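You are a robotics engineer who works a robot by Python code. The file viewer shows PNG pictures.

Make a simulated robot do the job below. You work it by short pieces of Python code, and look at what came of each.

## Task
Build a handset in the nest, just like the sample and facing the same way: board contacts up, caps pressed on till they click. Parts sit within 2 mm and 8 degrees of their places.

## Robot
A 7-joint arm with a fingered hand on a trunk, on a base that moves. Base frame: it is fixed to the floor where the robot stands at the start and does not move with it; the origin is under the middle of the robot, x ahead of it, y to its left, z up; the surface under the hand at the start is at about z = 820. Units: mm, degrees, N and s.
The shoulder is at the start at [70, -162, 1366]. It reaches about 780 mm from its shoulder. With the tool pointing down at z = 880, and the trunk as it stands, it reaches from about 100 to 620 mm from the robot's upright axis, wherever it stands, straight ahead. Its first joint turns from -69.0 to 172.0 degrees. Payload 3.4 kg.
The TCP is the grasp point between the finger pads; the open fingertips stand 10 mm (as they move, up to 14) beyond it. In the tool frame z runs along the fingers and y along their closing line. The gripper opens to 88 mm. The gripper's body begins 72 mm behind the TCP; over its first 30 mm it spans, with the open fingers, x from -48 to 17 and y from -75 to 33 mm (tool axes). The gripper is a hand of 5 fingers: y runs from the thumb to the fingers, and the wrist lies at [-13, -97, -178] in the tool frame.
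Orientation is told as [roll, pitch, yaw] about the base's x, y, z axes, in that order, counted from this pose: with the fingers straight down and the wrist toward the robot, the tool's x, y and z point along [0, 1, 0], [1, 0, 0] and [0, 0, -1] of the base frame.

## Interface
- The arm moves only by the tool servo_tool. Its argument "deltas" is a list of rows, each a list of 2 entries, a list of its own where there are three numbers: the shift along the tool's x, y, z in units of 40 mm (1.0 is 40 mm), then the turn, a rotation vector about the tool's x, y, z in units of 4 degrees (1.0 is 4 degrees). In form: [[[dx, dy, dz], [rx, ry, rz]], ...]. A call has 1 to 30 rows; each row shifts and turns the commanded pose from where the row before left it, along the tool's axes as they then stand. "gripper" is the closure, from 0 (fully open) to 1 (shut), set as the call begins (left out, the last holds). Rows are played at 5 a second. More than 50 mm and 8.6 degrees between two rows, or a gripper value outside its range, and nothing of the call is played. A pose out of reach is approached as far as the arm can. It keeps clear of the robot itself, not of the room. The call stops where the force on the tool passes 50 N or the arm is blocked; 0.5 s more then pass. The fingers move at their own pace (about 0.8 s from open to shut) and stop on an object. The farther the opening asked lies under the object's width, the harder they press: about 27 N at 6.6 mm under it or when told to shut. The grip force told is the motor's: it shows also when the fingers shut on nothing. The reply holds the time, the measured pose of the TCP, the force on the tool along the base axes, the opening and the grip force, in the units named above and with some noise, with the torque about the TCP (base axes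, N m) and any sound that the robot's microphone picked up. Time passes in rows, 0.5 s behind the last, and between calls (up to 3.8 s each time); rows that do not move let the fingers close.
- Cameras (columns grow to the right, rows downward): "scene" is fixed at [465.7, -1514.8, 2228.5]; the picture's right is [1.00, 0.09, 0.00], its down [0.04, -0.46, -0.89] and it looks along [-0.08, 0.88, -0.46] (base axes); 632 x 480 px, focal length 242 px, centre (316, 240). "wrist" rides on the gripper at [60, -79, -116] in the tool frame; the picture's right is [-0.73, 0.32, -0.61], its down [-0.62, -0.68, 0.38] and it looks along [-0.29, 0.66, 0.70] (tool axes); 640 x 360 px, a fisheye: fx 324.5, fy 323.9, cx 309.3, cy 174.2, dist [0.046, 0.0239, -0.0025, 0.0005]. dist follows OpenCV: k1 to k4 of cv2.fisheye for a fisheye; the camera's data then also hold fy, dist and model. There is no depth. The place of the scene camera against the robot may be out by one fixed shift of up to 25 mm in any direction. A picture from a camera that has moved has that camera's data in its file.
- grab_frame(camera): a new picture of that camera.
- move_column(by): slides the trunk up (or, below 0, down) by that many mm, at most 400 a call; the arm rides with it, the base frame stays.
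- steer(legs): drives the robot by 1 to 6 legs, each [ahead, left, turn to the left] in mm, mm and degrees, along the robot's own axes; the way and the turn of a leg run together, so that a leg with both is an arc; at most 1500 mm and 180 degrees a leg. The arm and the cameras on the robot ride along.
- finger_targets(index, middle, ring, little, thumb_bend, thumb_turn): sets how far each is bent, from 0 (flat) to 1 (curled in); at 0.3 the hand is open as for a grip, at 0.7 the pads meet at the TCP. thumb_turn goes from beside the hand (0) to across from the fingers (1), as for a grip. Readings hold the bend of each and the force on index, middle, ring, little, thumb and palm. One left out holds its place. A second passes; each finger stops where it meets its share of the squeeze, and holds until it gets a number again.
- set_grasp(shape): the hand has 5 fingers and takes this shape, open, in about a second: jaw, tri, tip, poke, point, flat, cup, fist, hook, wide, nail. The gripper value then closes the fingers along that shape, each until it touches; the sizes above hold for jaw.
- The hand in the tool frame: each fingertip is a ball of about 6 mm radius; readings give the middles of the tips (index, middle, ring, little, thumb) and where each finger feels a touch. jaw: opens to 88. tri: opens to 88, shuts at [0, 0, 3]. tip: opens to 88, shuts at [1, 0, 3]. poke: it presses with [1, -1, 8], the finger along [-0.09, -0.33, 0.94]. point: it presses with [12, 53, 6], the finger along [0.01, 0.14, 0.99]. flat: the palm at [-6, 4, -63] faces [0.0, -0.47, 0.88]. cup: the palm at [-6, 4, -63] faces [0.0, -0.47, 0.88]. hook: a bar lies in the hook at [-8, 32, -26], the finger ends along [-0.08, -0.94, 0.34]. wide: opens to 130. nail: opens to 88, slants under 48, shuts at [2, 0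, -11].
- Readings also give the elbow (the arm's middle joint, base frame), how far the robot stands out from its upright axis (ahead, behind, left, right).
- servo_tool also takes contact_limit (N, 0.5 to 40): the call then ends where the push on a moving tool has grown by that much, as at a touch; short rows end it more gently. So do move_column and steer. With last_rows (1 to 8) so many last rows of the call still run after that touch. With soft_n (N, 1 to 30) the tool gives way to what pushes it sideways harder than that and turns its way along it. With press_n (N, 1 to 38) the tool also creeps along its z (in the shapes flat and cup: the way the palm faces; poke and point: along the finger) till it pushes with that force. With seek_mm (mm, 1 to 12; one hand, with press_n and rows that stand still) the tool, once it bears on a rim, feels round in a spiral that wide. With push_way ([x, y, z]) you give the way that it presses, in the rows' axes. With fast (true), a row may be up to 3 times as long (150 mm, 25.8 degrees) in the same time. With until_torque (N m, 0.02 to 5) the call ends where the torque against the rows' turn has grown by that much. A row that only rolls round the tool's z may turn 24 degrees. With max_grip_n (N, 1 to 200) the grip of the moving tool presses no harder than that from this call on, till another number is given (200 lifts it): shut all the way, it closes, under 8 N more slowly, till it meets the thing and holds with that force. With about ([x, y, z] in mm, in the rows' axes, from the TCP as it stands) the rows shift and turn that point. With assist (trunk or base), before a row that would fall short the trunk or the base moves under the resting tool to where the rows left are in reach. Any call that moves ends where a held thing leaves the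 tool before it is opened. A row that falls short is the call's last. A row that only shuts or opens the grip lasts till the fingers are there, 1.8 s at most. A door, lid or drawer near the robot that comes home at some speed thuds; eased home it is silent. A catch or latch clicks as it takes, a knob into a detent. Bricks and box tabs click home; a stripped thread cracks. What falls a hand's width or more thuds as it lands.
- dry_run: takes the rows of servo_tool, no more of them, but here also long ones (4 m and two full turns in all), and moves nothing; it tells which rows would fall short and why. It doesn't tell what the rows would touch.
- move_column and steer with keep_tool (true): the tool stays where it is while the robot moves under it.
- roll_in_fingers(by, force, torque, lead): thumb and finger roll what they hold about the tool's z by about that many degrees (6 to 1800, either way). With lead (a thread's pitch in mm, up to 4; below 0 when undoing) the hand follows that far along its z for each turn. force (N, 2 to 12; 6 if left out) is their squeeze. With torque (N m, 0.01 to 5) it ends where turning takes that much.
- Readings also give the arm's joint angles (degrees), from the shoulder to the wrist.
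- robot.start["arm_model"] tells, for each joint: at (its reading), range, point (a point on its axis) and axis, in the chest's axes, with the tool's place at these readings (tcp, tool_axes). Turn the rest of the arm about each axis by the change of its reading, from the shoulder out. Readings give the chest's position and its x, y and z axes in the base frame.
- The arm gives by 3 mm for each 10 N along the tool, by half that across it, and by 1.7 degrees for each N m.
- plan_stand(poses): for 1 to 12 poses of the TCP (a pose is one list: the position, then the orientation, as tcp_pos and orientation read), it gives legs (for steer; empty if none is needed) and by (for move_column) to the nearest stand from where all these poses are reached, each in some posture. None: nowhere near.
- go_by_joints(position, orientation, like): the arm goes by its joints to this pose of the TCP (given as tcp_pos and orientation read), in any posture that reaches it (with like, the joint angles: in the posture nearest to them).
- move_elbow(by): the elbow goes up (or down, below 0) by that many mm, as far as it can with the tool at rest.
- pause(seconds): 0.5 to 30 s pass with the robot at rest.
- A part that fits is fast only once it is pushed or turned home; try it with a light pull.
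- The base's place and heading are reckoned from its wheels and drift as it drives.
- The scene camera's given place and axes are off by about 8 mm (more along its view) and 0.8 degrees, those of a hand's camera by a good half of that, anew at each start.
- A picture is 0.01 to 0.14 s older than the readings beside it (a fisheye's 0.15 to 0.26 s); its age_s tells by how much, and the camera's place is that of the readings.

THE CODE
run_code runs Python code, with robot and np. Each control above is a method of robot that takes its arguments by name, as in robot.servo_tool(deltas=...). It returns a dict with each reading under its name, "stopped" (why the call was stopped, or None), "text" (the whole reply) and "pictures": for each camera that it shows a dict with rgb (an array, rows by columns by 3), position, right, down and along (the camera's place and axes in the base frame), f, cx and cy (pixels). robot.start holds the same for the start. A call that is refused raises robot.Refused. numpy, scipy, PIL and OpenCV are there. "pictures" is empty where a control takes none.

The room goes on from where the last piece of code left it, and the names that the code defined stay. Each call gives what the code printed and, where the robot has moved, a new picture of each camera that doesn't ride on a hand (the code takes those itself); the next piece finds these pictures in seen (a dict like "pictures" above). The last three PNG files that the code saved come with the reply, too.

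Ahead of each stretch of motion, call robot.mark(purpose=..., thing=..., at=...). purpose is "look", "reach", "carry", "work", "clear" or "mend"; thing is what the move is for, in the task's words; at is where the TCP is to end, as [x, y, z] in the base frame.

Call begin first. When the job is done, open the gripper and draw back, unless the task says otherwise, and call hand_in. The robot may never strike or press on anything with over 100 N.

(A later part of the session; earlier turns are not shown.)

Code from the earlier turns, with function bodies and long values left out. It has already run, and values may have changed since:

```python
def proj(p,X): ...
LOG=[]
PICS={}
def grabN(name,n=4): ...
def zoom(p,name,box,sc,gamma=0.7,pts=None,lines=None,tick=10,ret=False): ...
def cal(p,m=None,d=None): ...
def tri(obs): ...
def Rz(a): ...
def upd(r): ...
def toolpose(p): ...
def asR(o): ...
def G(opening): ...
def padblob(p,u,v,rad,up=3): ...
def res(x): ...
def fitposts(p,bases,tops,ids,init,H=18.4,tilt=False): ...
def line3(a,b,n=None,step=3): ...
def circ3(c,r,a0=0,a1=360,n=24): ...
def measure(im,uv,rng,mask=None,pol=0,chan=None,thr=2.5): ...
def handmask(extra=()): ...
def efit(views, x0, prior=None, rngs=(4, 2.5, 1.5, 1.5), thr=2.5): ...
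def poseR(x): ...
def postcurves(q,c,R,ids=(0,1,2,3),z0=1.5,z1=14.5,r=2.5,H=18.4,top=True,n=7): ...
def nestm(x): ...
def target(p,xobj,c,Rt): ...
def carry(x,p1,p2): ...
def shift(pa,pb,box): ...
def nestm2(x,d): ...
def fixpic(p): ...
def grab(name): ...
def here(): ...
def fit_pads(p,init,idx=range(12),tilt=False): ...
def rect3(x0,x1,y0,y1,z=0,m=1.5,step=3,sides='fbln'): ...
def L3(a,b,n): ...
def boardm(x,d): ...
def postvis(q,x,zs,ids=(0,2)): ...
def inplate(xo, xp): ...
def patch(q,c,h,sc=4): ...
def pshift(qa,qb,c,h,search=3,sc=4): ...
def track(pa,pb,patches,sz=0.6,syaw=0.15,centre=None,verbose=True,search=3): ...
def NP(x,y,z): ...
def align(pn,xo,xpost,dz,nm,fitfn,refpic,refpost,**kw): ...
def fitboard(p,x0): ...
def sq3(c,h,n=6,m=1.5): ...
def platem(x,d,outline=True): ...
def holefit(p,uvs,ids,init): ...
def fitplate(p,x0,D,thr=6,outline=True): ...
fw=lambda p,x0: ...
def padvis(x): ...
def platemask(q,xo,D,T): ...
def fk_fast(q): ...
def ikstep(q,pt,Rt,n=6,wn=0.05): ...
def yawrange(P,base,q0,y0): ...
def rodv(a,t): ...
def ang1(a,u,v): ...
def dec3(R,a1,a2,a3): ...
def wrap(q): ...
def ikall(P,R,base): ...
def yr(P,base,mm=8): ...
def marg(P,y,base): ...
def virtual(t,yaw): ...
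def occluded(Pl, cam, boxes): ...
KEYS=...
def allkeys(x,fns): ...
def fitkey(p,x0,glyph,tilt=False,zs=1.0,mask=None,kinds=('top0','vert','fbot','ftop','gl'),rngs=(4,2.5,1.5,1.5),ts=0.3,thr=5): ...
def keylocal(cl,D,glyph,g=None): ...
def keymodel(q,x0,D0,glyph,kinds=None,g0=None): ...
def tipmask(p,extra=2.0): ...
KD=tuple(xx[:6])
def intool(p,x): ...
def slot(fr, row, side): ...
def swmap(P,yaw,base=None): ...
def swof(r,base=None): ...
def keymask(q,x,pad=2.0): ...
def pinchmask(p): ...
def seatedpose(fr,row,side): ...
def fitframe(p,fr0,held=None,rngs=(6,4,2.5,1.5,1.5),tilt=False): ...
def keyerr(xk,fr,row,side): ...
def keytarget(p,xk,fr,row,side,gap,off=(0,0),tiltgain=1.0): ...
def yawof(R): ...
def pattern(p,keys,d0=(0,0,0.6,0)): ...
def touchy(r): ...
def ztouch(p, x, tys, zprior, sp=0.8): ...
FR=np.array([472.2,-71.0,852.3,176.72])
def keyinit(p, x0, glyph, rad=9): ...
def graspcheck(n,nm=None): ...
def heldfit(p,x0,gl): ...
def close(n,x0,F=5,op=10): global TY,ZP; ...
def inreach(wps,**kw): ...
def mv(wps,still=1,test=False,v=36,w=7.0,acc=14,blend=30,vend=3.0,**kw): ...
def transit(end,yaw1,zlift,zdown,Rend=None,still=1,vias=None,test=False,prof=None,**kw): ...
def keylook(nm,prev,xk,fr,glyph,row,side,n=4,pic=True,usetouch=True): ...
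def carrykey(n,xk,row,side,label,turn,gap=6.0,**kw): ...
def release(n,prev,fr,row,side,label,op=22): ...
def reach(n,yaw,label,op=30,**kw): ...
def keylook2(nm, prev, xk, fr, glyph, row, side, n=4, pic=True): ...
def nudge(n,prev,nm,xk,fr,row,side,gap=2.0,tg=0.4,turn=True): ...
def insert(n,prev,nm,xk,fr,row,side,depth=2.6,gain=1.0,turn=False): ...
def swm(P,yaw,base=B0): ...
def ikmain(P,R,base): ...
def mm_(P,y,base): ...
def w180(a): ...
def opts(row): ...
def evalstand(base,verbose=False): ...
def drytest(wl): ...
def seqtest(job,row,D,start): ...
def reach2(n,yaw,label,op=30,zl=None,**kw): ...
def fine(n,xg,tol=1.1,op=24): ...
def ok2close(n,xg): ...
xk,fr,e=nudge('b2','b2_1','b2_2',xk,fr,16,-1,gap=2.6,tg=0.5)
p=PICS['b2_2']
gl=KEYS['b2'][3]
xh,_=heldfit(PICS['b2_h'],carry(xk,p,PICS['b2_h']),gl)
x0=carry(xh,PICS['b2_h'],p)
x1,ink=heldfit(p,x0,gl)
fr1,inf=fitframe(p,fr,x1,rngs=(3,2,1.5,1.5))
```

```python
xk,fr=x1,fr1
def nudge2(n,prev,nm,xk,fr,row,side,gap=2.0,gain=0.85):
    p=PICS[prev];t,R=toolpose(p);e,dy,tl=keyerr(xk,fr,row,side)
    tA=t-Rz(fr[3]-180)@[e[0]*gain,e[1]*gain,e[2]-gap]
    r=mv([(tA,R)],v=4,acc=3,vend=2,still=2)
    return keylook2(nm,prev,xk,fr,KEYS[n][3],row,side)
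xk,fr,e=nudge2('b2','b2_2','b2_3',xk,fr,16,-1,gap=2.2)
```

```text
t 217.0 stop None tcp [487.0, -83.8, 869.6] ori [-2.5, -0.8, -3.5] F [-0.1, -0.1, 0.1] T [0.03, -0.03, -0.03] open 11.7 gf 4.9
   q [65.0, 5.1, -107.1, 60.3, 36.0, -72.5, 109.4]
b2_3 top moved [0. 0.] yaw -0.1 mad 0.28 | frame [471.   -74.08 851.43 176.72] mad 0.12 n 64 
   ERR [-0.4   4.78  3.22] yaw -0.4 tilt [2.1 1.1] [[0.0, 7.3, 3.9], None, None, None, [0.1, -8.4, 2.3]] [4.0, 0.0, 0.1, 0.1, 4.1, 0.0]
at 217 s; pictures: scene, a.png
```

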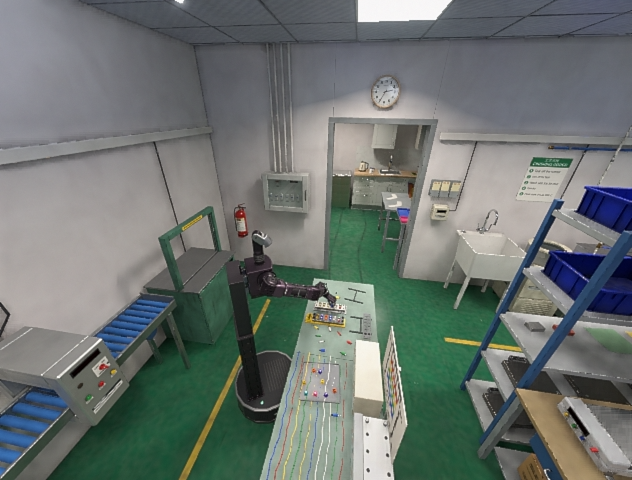

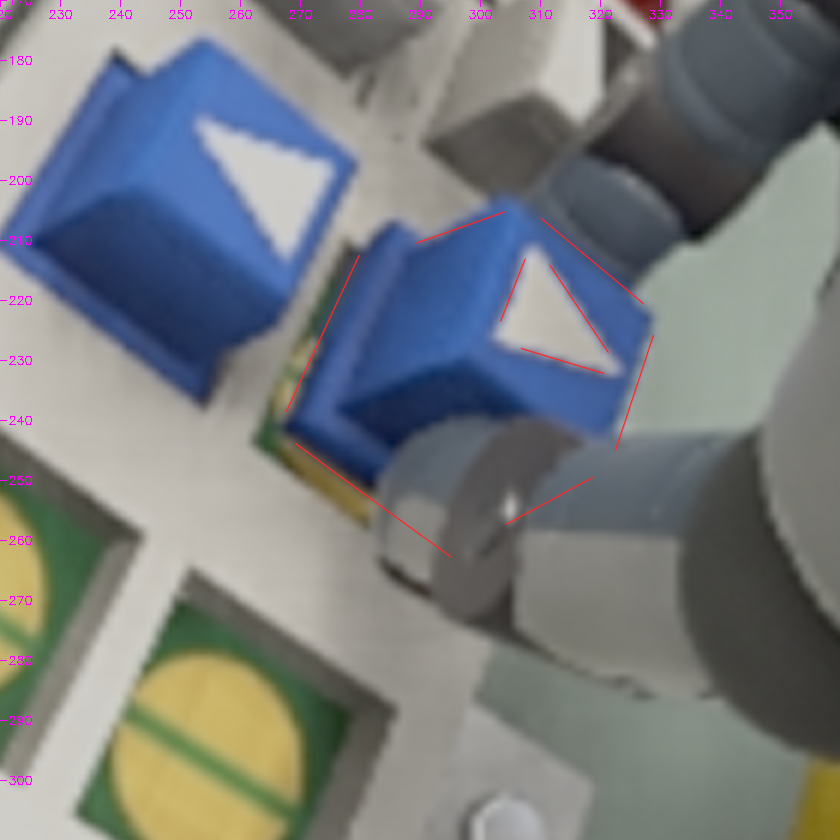

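```python
p=PICS['b2_3']
for dy in (-3,0,2,4,6):
    f0=fr.copy();f0[1]+=dy;f0[2]=852.3
    f1,inf=fitframe(p,f0,xk,rngs=(3,2,1.5,1.5))
    print(dy,f1[:4].round(2),inf['mad'],inf['n'],keyerr(xk,f1,16,-1)[0].round(2))
```

```text
-3 [470.86 -75.75 851.61 176.64] 0.1445292352437219 50 [-0.35  6.48  3.04]
0 [471.   -74.08 851.43 176.72] 0.11898807233769962 64 [-0.4   4.78  3.22]
2 [471.13 -71.23 851.56 176.7 ] 0.1333379284012099 63 [-0.36  1.94  3.09]
4 [471.17 -69.79 851.72 176.72] 0.10992760761299222 107 [-0.32  0.49  2.93]
6 [471.17 -69.79 851.72 176.72] 0.10981922647075895 107 [-0.32  0.49  2.93]
at 217 s; pictures: none, as the robot has not moved
```

```python
_ff=fitframe
def fitframe(p,fr0,held=None,rngs=(6,4,2.5,1.5,1.5),tilt=False):
    best=None
    for dx,dy in ((0,0),(0,3),(0,-3),(3,0),(-3,0)):
        f0=np.array(fr0,float).copy();f0[:3]=FR[:3];f0[0]+=dx;f0[1]+=dy
        f1,inf=_ff(p,f0,held,rngs=(4,3,2,1.5,1.5),tilt=tilt)
        sc=inf['n']/(1+inf['mad']*2)
        if best is None or sc>best[0]: best=(sc,f1,inf)
    return best[1],best[2]
fr,inf=fitframe(p,fr,xk);print(fr,keyerr(xk,fr,16,-1))
xk,fr,e=insert('b2','b2_3','b2_4',xk,fr,16,-1,gain=0.6,depth=2.4)
```

```text
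[471.16901971 -69.78658068 851.7170145  176.71629388  -0.00001409  -0.00006825] (array([-0.32122383,  0.48846921,  2.93306636]), np.float64(-0.4410264094134959), array([2.10735444, 1.05172837]))
t 218.2 stop None tcp [487.5, -85.9, 864.1] ori [-2.5, -0.7, -3.5] F [-0.7, 0.1, -0.7] T [0.01, -0.03, 0.0] open 11.2 gf 4.5
   q [64.3, 4.6, -107.1, 58.8, 35.7, -71.7, 109.3]
b2_4 top moved [0.29 0.45] yaw 0.4 mad 0.19 | frame [471.59 -71.66 851.63 176.64] mad 0.09 n 100 
   ERR [ 0.05  0.78 -2.48] yaw -0.4 tilt [2.1 1. ] [[1.1, 8.1, 3.7], None, None, None, [0.3, -8.1, 1.7]] [3.5, 0.0, 0.1, 0.1, 3.4, 0.1]
at 218 s; pictures: scene, a.png
```

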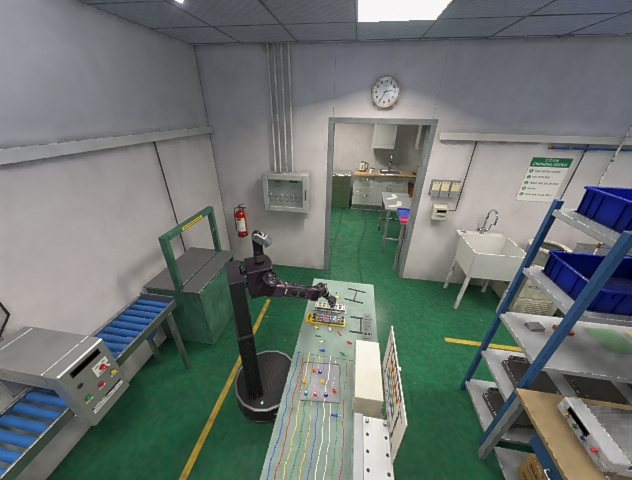

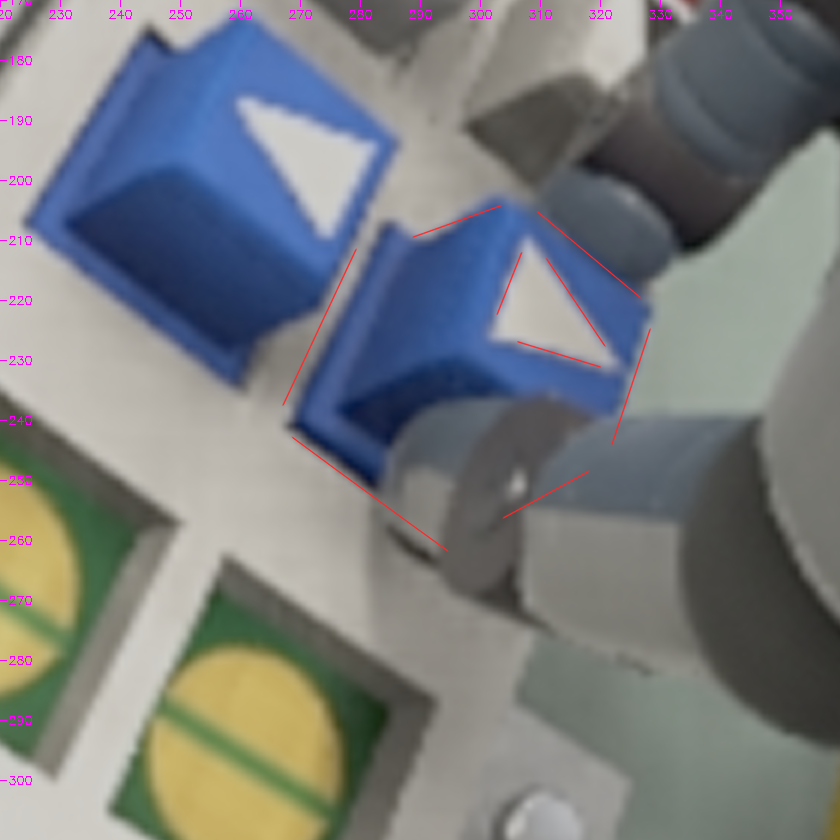

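```python
fr=release('b2','b2_4',fr,16,-1,'blue key (right arrow)')
S=slot(FR,16,-1)
for row in (-16,):
    for job in opts(row):
        if max(abs(j[2]) for j in job)>125: continue
        r=seqtest(job,row,0,([S[0],S[1],912],-3.3))
        print(row,job,r[0][:100])
```

```text
t 219.4 stop None tcp [487.6, -85.9, 864.4] ori [-2.5, -0.9, -3.8] F [-0.9, 1.1, 0.6] T [-0.02, -0.03, 0.03] open 22.5 gf 0.1
seated? [-0.09  0.08 -0.  ] yaw 1.3 mad 0.65 n 44 [-0.3, 15.8, 3.7] [0.6, -16.8, 2.4] None
-16 [('o1', 1, np.float64(-71.5), 86.7), ('o2', -1, np.float64(25.8), -3.3)] every row is in reach
-16 [('o2', 1, np.float64(-64.2), 86.7), ('o1', -1, np.float64(18.5), -3.3)] every row is in reach
at 219 s; pictures: scene, b.png
```

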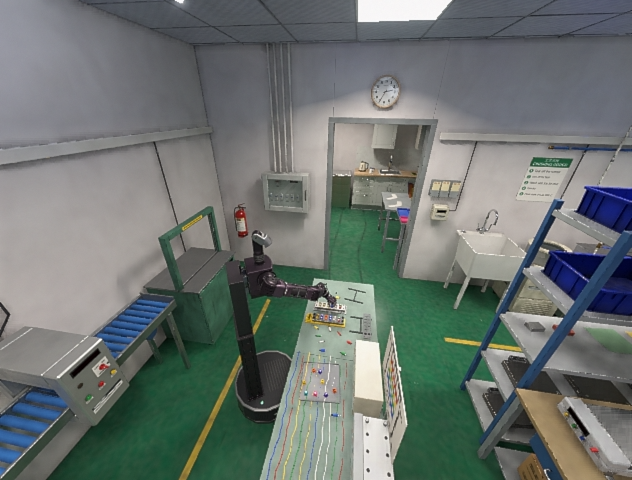

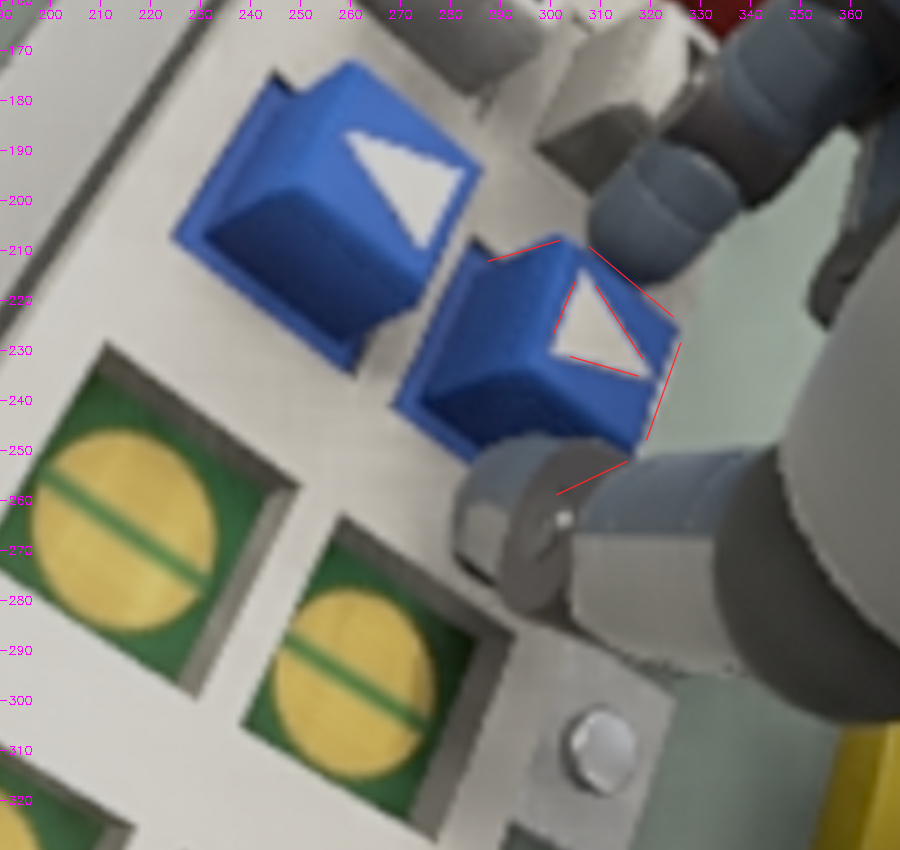

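```python
xg=reach2('o2',-64.2,'orange key (left)',still=2,vias=[(470,-420,0.6),(500,-420,0.6),(540,-420,0.5),(560,-420,0.5)])
print(LOG[-1]['elbow'])
```

```text
via 470 -420 0.6 rows 17
t 223.9 stop None tcp [398.6, -611.3, 859.3] ori [0.2, 0.2, -64.2] F [-0.3, 0.5, -0.3] T [-0.01, 0.03, -0.03] open 23.3 gf 0.0
   q [58.4, 77.9, -122.6, 111.8, 27.3, -72.3, 161.6]
o2_a pattern [ 0.24  1.34  0.59 -0.13] ['y1', 'p1', 'o2'] mad 0.22 | key [ 400.47 -611.16  842.59   27.44] mad 0.17 n 70 top [ 1.68  0.75 16.71] foot [ 1.62  0.81 35.71] yaw 1.6
t 225.0 stop None tcp [402.1, -613.8, 839.4] ori [-0.1, -0.2, -62.5] F [-0.5, -0.5, 1.1] T [0.01, -0.01, 0.01] open 30.9 gf 0.1
   q [52.5, 75.3, -118.6, 107.4, 25.7, -70.3, 161.6]
None
o2_g pattern [-0.59 -0.66 -0.52 -0.14] ['y1', 'p1', 'o2', 'pink'] mad 0.23 | key [ 399.7  -613.16  841.48   27.21] mad 0.23 n 64 top [-1.84 -1.66 -2.09] foot [-1.87 -1.76 16.91] yaw -0.2
[317.8, -664.9, 1242.5]
at 225 s; pictures: scene, a.png
```

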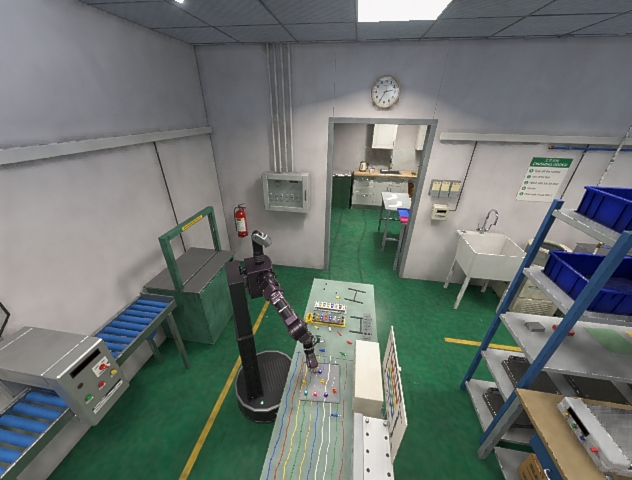

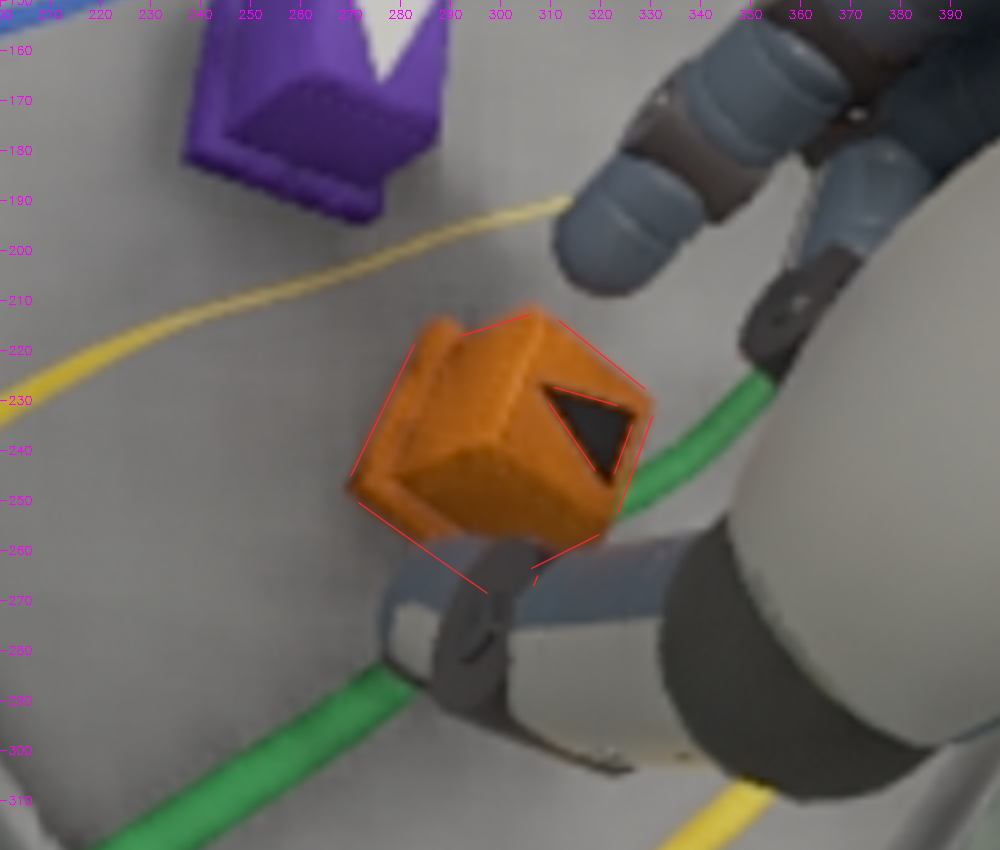

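```python
for i in range(4):
    r=robot.grab_frame(camera='wrist');print(r.get('time'),r.get('tcp_pos'),r['pictures']['wrist']['position'],r['pictures']['wrist'].get('age_s'))
for i in range(3):
    r=upd(robot.pause(seconds=0.5))
xg=graspcheck('o2')
```

```text
None None [ 419.2 -515.   955.6] 0.178
None None [ 419.2 -515.   955.6] 0.178
None None [ 419.2 -515.   955.6] 0.178
None None [ 419.2 -515.   955.6] 0.178
t 225.5 stop None tcp [401.9, -613.9, 839.5] ori [-0.1, -0.2, -62.5] F [0.7, 0.3, -0.6] T [-0.03, -0.01, 0.02] open 30.9 gf 0.1
t 226.0 stop None tcp [401.9, -613.9, 839.5] ori [-0.1, -0.2, -62.5] F [-0.4, 0.7, 0.3] T [-0.01, -0.01, -0.02] open 30.9 gf 0.0
t 226.5 stop None tcp [401.9, -613.9, 839.5] ori [-0.1, -0.2, -62.5] F [-0.1, -0.3, -0.6] T [-0.03, -0.01, 0.0] open 30.9 gf 0.1
o2_g pattern [-0.46 -1.06  0.37 -0.18] ['y1', 'p1', 'o2', 'pink'] mad 0.23 | key [ 399.82 -613.56  842.37   27.13] mad 0.19 n 65 top [-1.69 -1.24 -2.88] foot [-1.71 -1.34 16.12] yaw -0.2
at 227 s; pictures: scene, a.png
```

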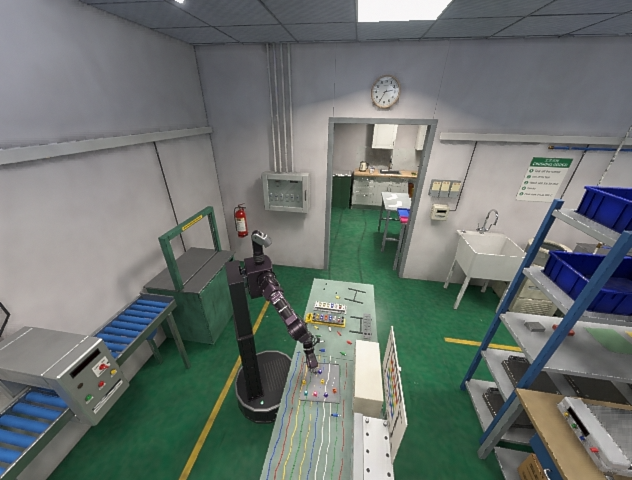

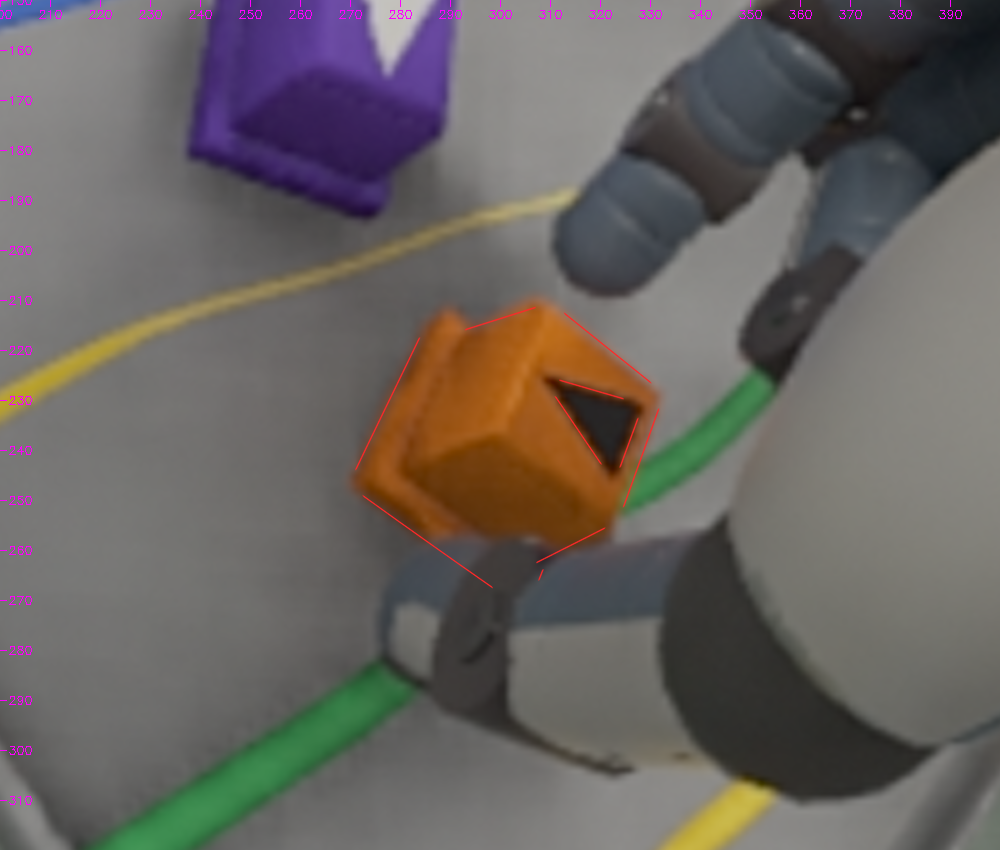

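```python
_mv=mv
def mv(wps,still=1,settle=True,**kw):
    r=_mv(wps,still=min(still,1),**kw)
    if settle:
        st=r['stopped'];r2=robot.pause(seconds=0.5);r2['stopped']=st;r=upd(r2)
    return r
xg=fine('o2',xg)
if ok2close('o2',xg): xk=close('o2',xg)
```

```text
t 227.6 stop None tcp [399.4, -613.2, 840.0] ori [-0.1, -0.2, -62.5] F [0.0, -0.2, -0.3] T [0.02, 0.01, 0.04] open 23.4 gf 0.1
   q [52.1, 75.2, -118.7, 107.7, 25.3, -70.5, 162.1]
t 228.1 stop None tcp [399.5, -613.2, 840.1] ori [-0.1, -0.2, -62.5] F [-0.4, 0.9, -0.1] T [0.01, -0.01, 0.02] open 26.0 gf 0.0
None
o2_g pattern [-0.05 -0.65  1.9  -0.13] ['y1', 'p1', 'o2', 'pink'] mad 0.20 | key [ 400.21 -613.18  843.9    27.35] mad 0.16 n 66 top [ 0.64  0.32 -3.8 ] foot [ 0.63  0.25 15.2 ] yaw 0.0
t 229.8 stop None tcp [399.4, -613.2, 840.1] ori [-0.1, -0.2, -62.5] F [-0.5, 0.3, 0.2] T [0.04, -0.03, 0.02] open 14.0 gf 4.8
[0.1, 13.2, 2.5] [-0.9, -11.5, 2.3] [[0.5, 9.9, 3.0], None, None, None, [-0.1, -6.7, 2.7]] [4.2, 0.0, 0.1, 0.0, 4.3, 0.0]
  z by touch -2.84 prior -4.10 -> -3.33
mad 0.14 n 60 top [ 0.31  1.6  -3.33] foot [ 0.14  1.13 15.67] yaw 0.6
at 230 s; pictures: scene, a.png, b.png
```

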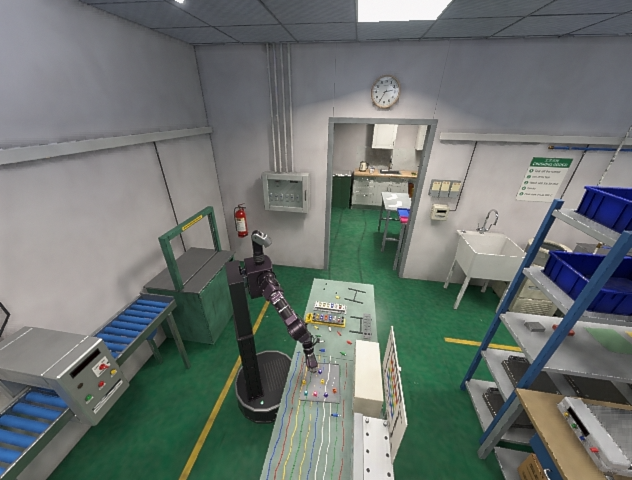

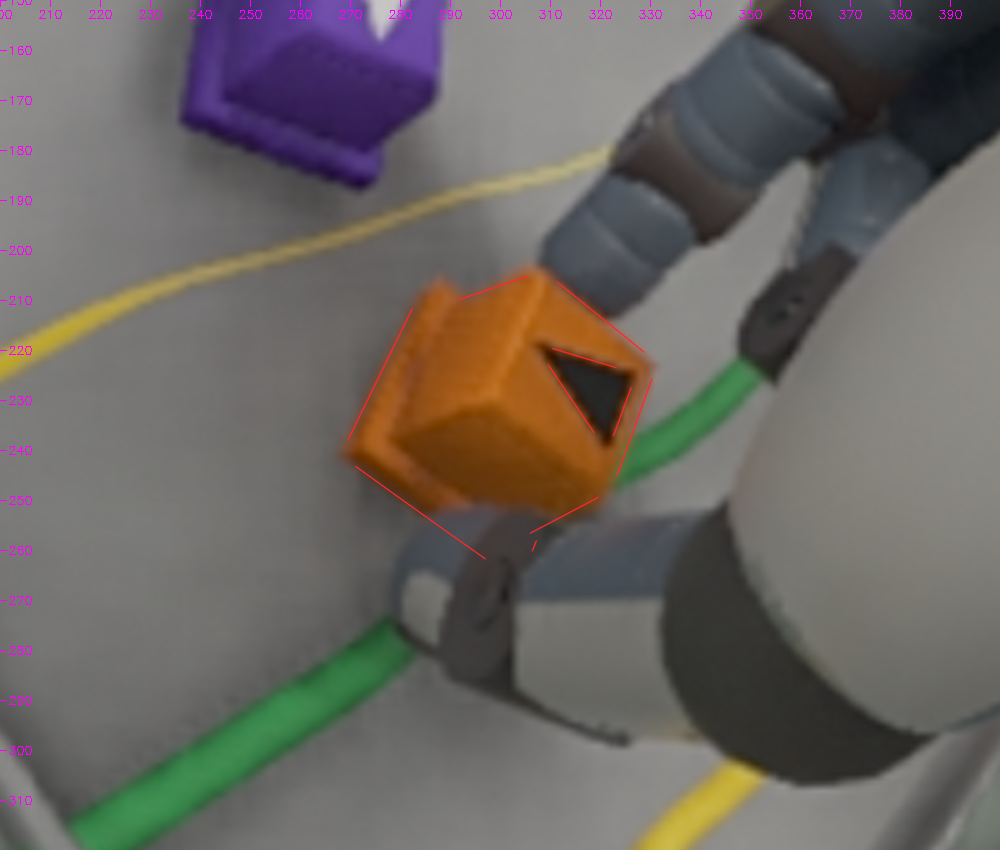

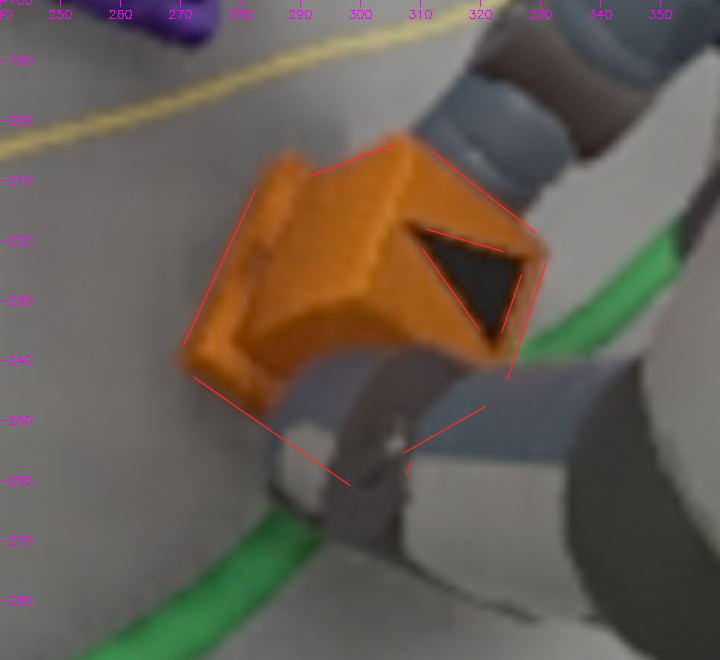

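```python
xk,fr,e=carrykey('o2',xk,-16,1,'orange key (left)',176.7,gap=7.5,vias=[(470,-420,0.4),(500,-420,0.4),(540,-420,0.4),(560,-420,0.5),(560,-420,0.3)])
print(LOG[-1]['elbow'])
```

```text
via 470 -420 0.4 rows 28
t 237.3 stop None tcp [455.6, -57.5, 875.0] ori [0.0, -0.1, 86.3] F [-0.7, -0.7, -0.1] T [0.0, -0.03, 0.03] open 14.0 gf 4.8
   q [62.2, 18.2, -96.2, 62.3, 82.7, -28.9, -16.4]
t 237.8 stop None tcp [455.8, -57.6, 875.0] ori [0.0, -0.1, 86.2] F [-0.5, -0.1, -0.7] T [0.0, -0.01, -0.02] open 14.0 gf 5.1
  z by touch -3.91 prior -3.33 -> -3.49
o2_1 key mad 0.11 n 58 top [ 1.02  1.45 -3.49] foot [ 0.62  0.84 15.49] yaw 0.2 | frame [472.93 -70.34 852.03 176.69] mad 0.13 n 169 
   ERR [-2.48  0.1   7.47] yaw -0.4 tilt [-1.1  1.7] [[0.4, 8.1, 3.2], None, None, None, [-0.3, -6.6, 1.9]] [4.1, 0.1, 0.1, 0.0, 4.2, 0.0]
[382.2, -377.9, 1170.0]
at 238 s; pictures: scene, a.png
```

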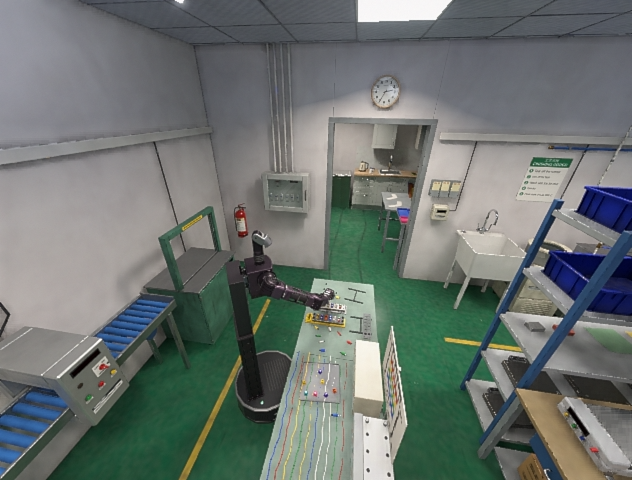

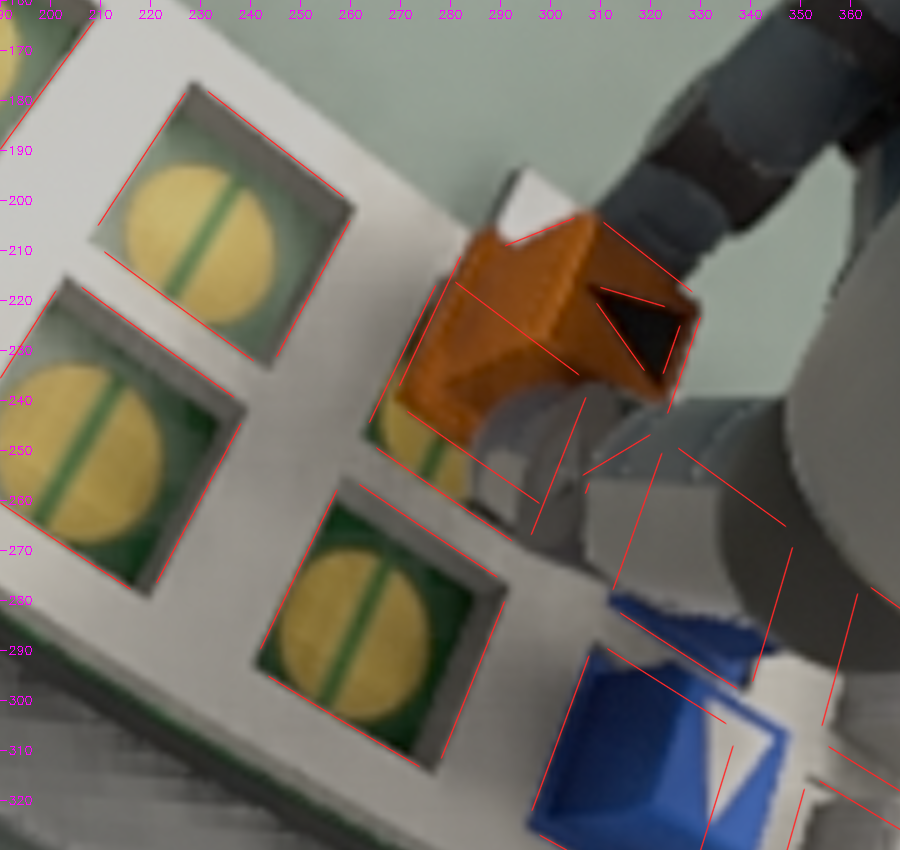

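```python
xk,fr,e=nudge2('o2','o2_1','o2_2',xk,fr,-16,1,gap=2.2,gain=0.95)
```

```text
t 238.9 stop None tcp [459.8, -57.2, 870.3] ori [0.0, -0.1, 86.2] F [0.3, -0.5, -0.5] T [-0.01, 0.01, 0.04] open 14.0 gf 5.0
   q [61.4, 17.3, -95.3, 59.7, 84.8, -29.0, -19.8]
t 239.4 stop None tcp [459.7, -57.2, 870.3] ori [0.0, -0.1, 86.2] F [-0.2, 0.2, -0.6] T [-0.03, -0.03, -0.01] open 14.0 gf 5.3
o2_2 top moved [ 1.42 -0.47] yaw -5.2 mad 0.24 | frame [473.61 -70.71 852.52 176.61] mad 0.14 n 174 
   ERR [2.15 0.66 2.28] yaw -0.4 tilt [-1.2  1.7] [[0.3, 9.1, 3.3], None, None, None, [0.0, -6.3, 2.6]] [4.3, 0.1, 0.1, 0.0, 4.2, 0.1]
at 239 s; pictures: scene, a.png
```

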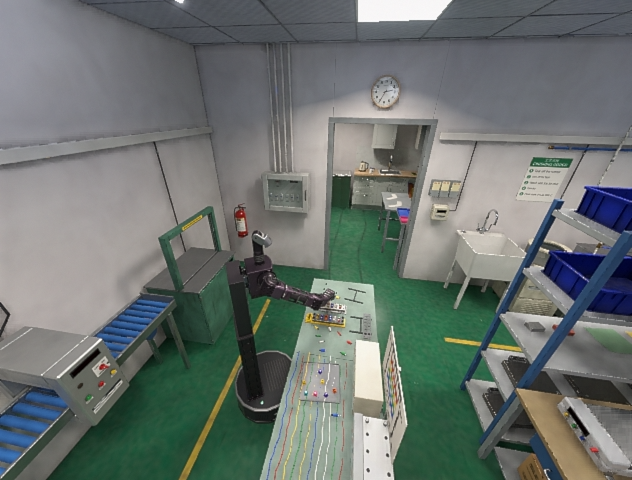

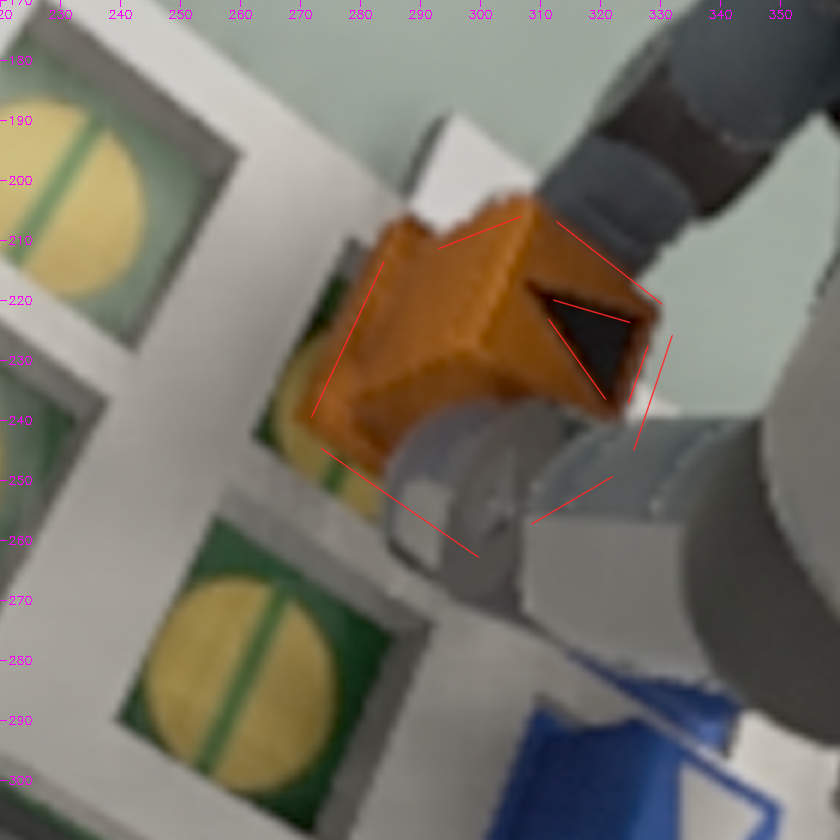

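```python
def refit(n,nm,row,side,xk,fr):
    p=PICS[nm];gl=KEYS[n][3]
    x0=XH[n]
    x0=carry(x0,PICS[n+'_1'],p)
    x1,ink=fitkey(p,x0,gl,tilt=True,zs=0.02,mask=tipmask(p),rngs=(2,1.5,1.5))
    fr1,inf=fitframe(p,fr,x1)
    print('carried',intool(p,x0),keyerr(x0,fr1,row,side))
    print('refit  ',intool(p,x1),'mad %.2f n %d'%(ink['mad'],ink['n']),keyerr(x1,fr1,row,side))
    zoom(p,'a.png',(220,170,360,310),6,gamma=0.6,lines=ink['lines'][0])
    return x0,x1,fr1
XH={}
p1=PICS['o2_1']
x_=carry(xk,PICS['o2_2'],p1);x_[:2]-=[1.42,-0.47];XH['o2']=x_;print(intool(p1,x_))
x0,x1,fr=refit('o2','o2_2',-16,1,xk,fr)
```

```text
top [ 1.02  1.46 -3.49] foot [ 0.62  0.85 15.5 ] yaw 0.2
carried top [ 1.02  1.46 -3.49] foot [ 0.62  0.85 15.5 ] yaw 0.2 (array([0.70843136, 1.04783343, 2.28584772]), np.float64(-0.3840172350247144), array([-1.22138631,  1.73989627]))
refit   top [ 0.97  1.45 -3.49] foot [ 0.85  0.63 15.49] yaw -0.7 mad 0.16 n 53 (array([0.48104783, 0.83640086, 2.28819212]), np.float64(-1.2786115107072646), array([-0.38542916,  2.35006651]))
at 239 s; pictures: a.png
```

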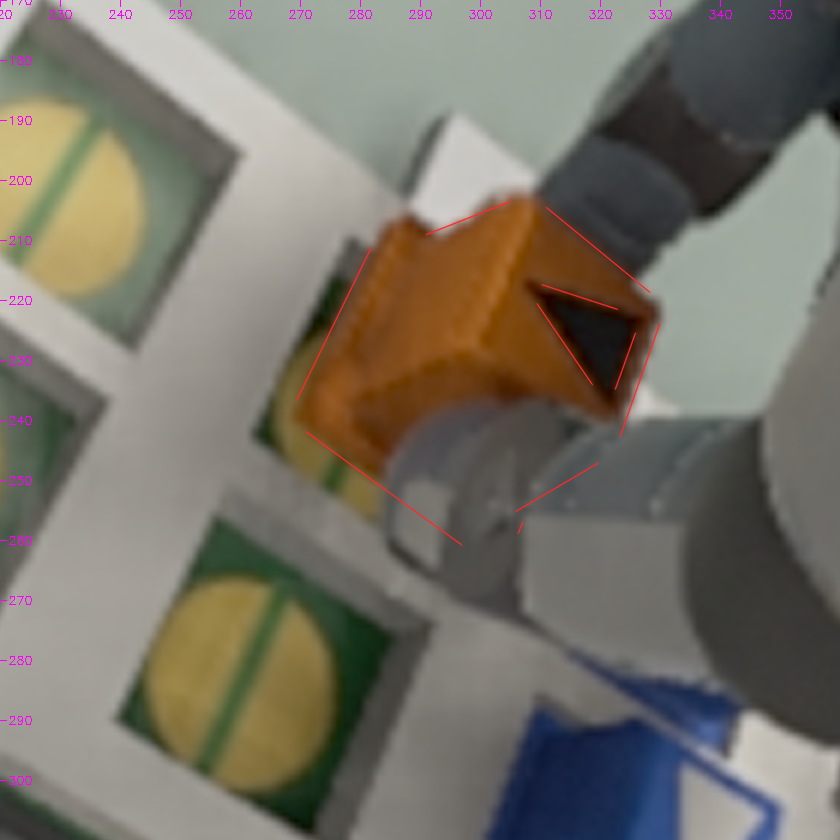

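```python
def keylook2(nm,prev,xk,fr,glyph,row,side,n=4,pic=True):
    p=grabN(nm,n);t,R=toolpose(p);p0=PICS[prev]
    def topfit(pp,x0):
        return fitkey(pp,x0,glyph,tilt=False,zs=0.02,mask=tipmask(pp),kinds=('top0','gl'),rngs=(2.5,2,1.5,1.5))
    a,_=topfit(p0,xk); x0=carry(xk,p0,p); a2=carry(a,p0,p)
    c=[topfit(p,a2),topfit(p,keyinit(p,a2,glyph,5))]
    sc=[k[1]['n']/(1+2*k[1]['mad'])*(1.15 if i==0 else 1) for i,k in enumerate(c)]
    b,ink=c[int(np.argmax(sc))]
    xk2=x0.copy();xk2[:2]+=b[:2]-a2[:2]
    fr2,inf=fitframe(p,fr,xk2,rngs=(5,3,2,1.5,1.5))
    e,dy,tl=keyerr(xk2,fr2,row,side)
    print(nm,'top moved',(b[:2]-a2[:2]).round(2),'yaw %.1f'%(b[3]-a2[3]),'mad %.2f'%ink['mad'],'| frame',fr2[:4].round(2),'mad %.2f n %d'%(inf['mad'],inf['n']),'\n   ERR',e.round(2),'yaw %.1f'%dy,'tilt',tl.round(1),p['r'].get('touch'),p['r']['finger forces'])
    q=cal(p)
    if pic: zoom(p,'a.png',(220,170,360,310),6,gamma=0.6,lines=[proj(q,k) for k in keymodel(q,xk2,KD,glyph,('top0','vert','fbot','gl'))(xk2)])
    return xk2,fr2,e
xk=(x0+x1)/2
xk,fr,e=insert('o2','o2_2','o2_3',xk,fr,-16,1,gain=0.9,depth=2.5)
```

```text
t 240.6 stop None tcp [457.1, -59.2, 864.9] ori [0.0, -0.1, 86.3] F [0.5, -0.1, 0.0] T [0.0, 0.01, 0.0] open 14.1 gf 5.3
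   q [60.8, 17.1, -95.2, 59.2, 84.8, -28.6, -20.4]
t 241.1 stop None tcp [457.2, -59.2, 865.0] ori [0.0, -0.1, 86.2] F [-0.2, -0.3, 0.2] T [-0.03, -0.01, -0.02] open 14.4 gf 4.8
o2_3 top moved [-0.17 -0.51] yaw 3.4 mad 0.19 | frame [472.22 -72.04 851.99 176.8 ] mad 0.11 n 157 
   ERR [-0.57 -0.26 -2.49] yaw -0.9 tilt [-0.8  2.1] [[0.5, 8.9, 2.1], None, None, None, [-0.7, -6.9, 2.2]] [2.9, 0.0, 0.0, 0.0, 2.9, 0.0]
at 241 s; pictures: scene, a.png
```

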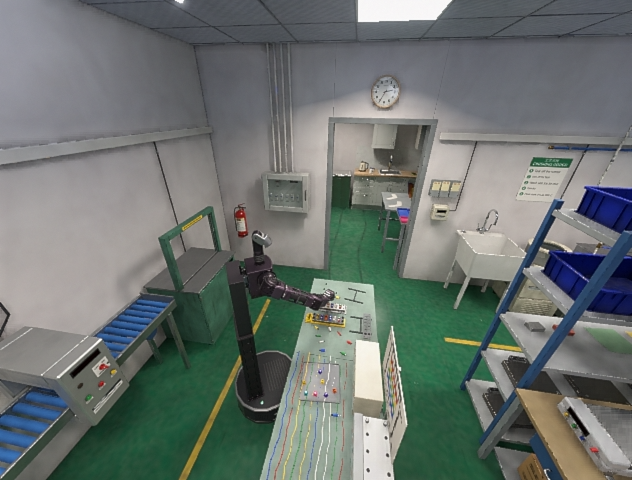

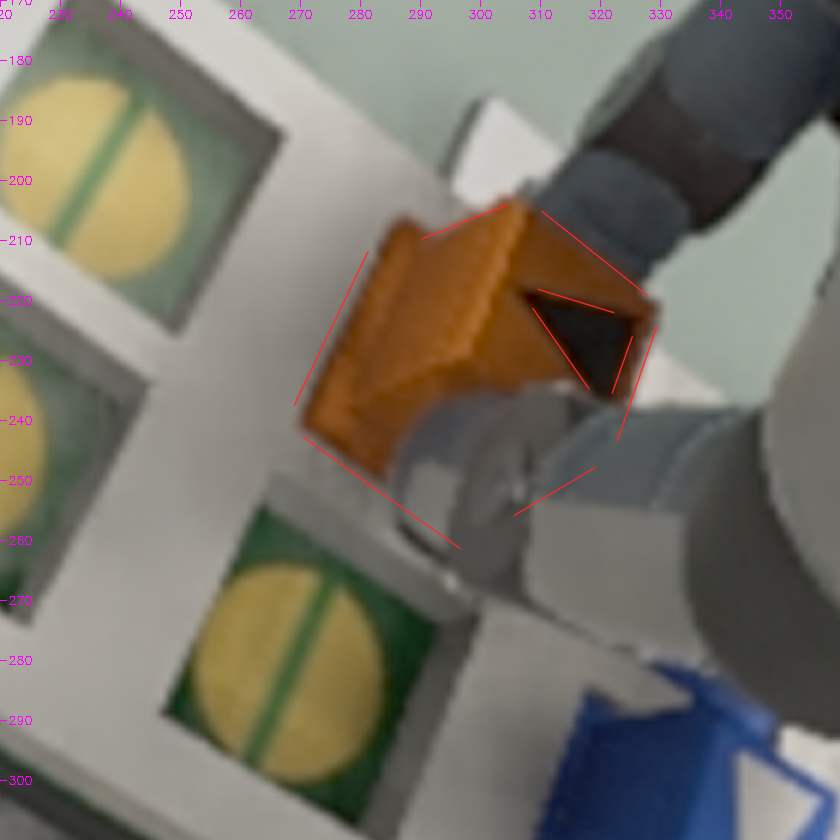

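```python
fr=release('o2','o2_3',fr,-16,1,'orange key (left)')
```

```text
t 242.5 stop None tcp [457.3, -59.2, 865.0] ori [0.0, -0.1, 86.2] F [-0.2, -0.7, 0.1] T [0.02, 0.01, -0.03] open 19.1 gf 0.2
seated? [-0.33 -0.28 -0.  ] yaw 1.7 mad 0.20 n 42 [-1.1, 17.3, 4.3] [-0.1, -16.6, 2.6] None
at 242 s; pictures: scene, b.png
```

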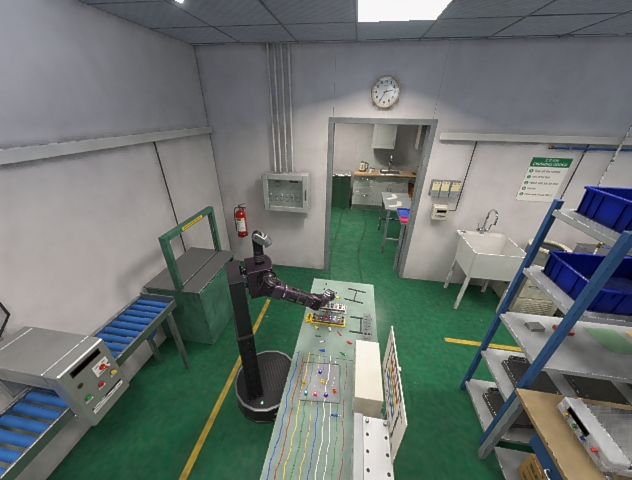

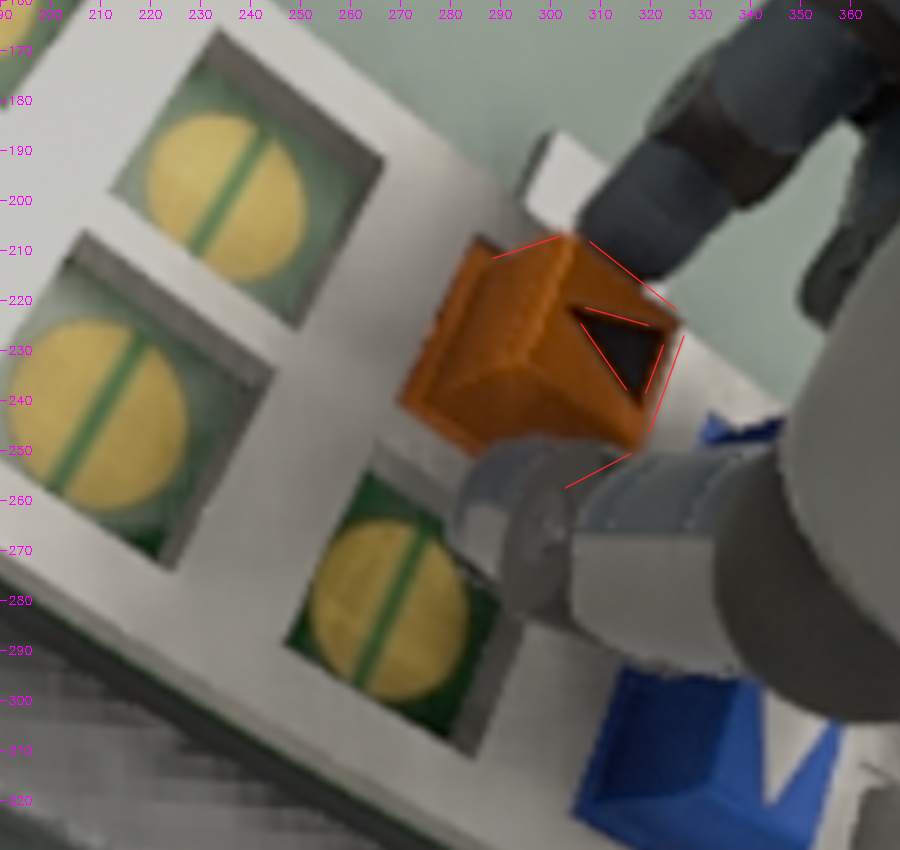

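```python
xg=reach2('o1',18.5,'orange key (right)',still=2,vias=[(500,-420,0.6),(520,-420,0.6),(540,-420,0.5),(560,-420,0.5)])
print(LOG[-1]['elbow'])
```

```text
via 500 -420 0.6 rows 20
t 248.5 stop None tcp [531.3, -719.7, 859.1] ori [0.0, -0.1, 18.5] F [0.0, 0.0, 0.4] T [-0.02, -0.03, 0.02] open 18.2 gf 0.2
   q [-19.2, 57.6, 13.1, 55.5, 98.0, -36.7, -49.0]
t 249.0 stop None tcp [531.4, -719.8, 859.2] ori [0.0, -0.1, 18.5] F [-0.4, -0.7, -0.3] T [0.01, 0.02, 0.0] open 18.2 gf 0.0
o1_a pattern [ 1.27 -1.23 -0.45  0.12] ['o1', 'y1'] mad 0.33 | key [ 530.92 -720.73  841.56   17.61] mad 0.15 n 59 top [-0.75 -0.77 17.64] foot [-0.77 -0.79 36.64] yaw -0.7
t 250.3 stop None tcp [530.4, -721.6, 839.8] ori [0.2, 0.0, 17.8] F [-0.3, 0.3, 0.1] T [0.02, -0.01, 0.03] open 25.0 gf 0.0
   q [-13.3, 54.7, 11.5, 48.8, 98.1, -37.7, -54.8]
t 250.8 stop None tcp [530.6, -721.5, 840.0] ori [0.1, 0.0, 17.8] F [-0.3, -0.3, 0.4] T [0.01, 0.0, -0.02] open 25.0 gf 0.0
None
o1_g pattern [ 0.87 -1.49  1.59  0.24] ['o1', 'y1'] mad 0.33 | key [ 530.5  -720.99  843.59   17.87] mad 0.24 n 66 top [ 0.53  0.06 -3.59] foot [ 0.45  0.05 15.41] yaw 0.1
[224.8, -672.6, 1139.1]
at 251 s; pictures: scene, a.png
```

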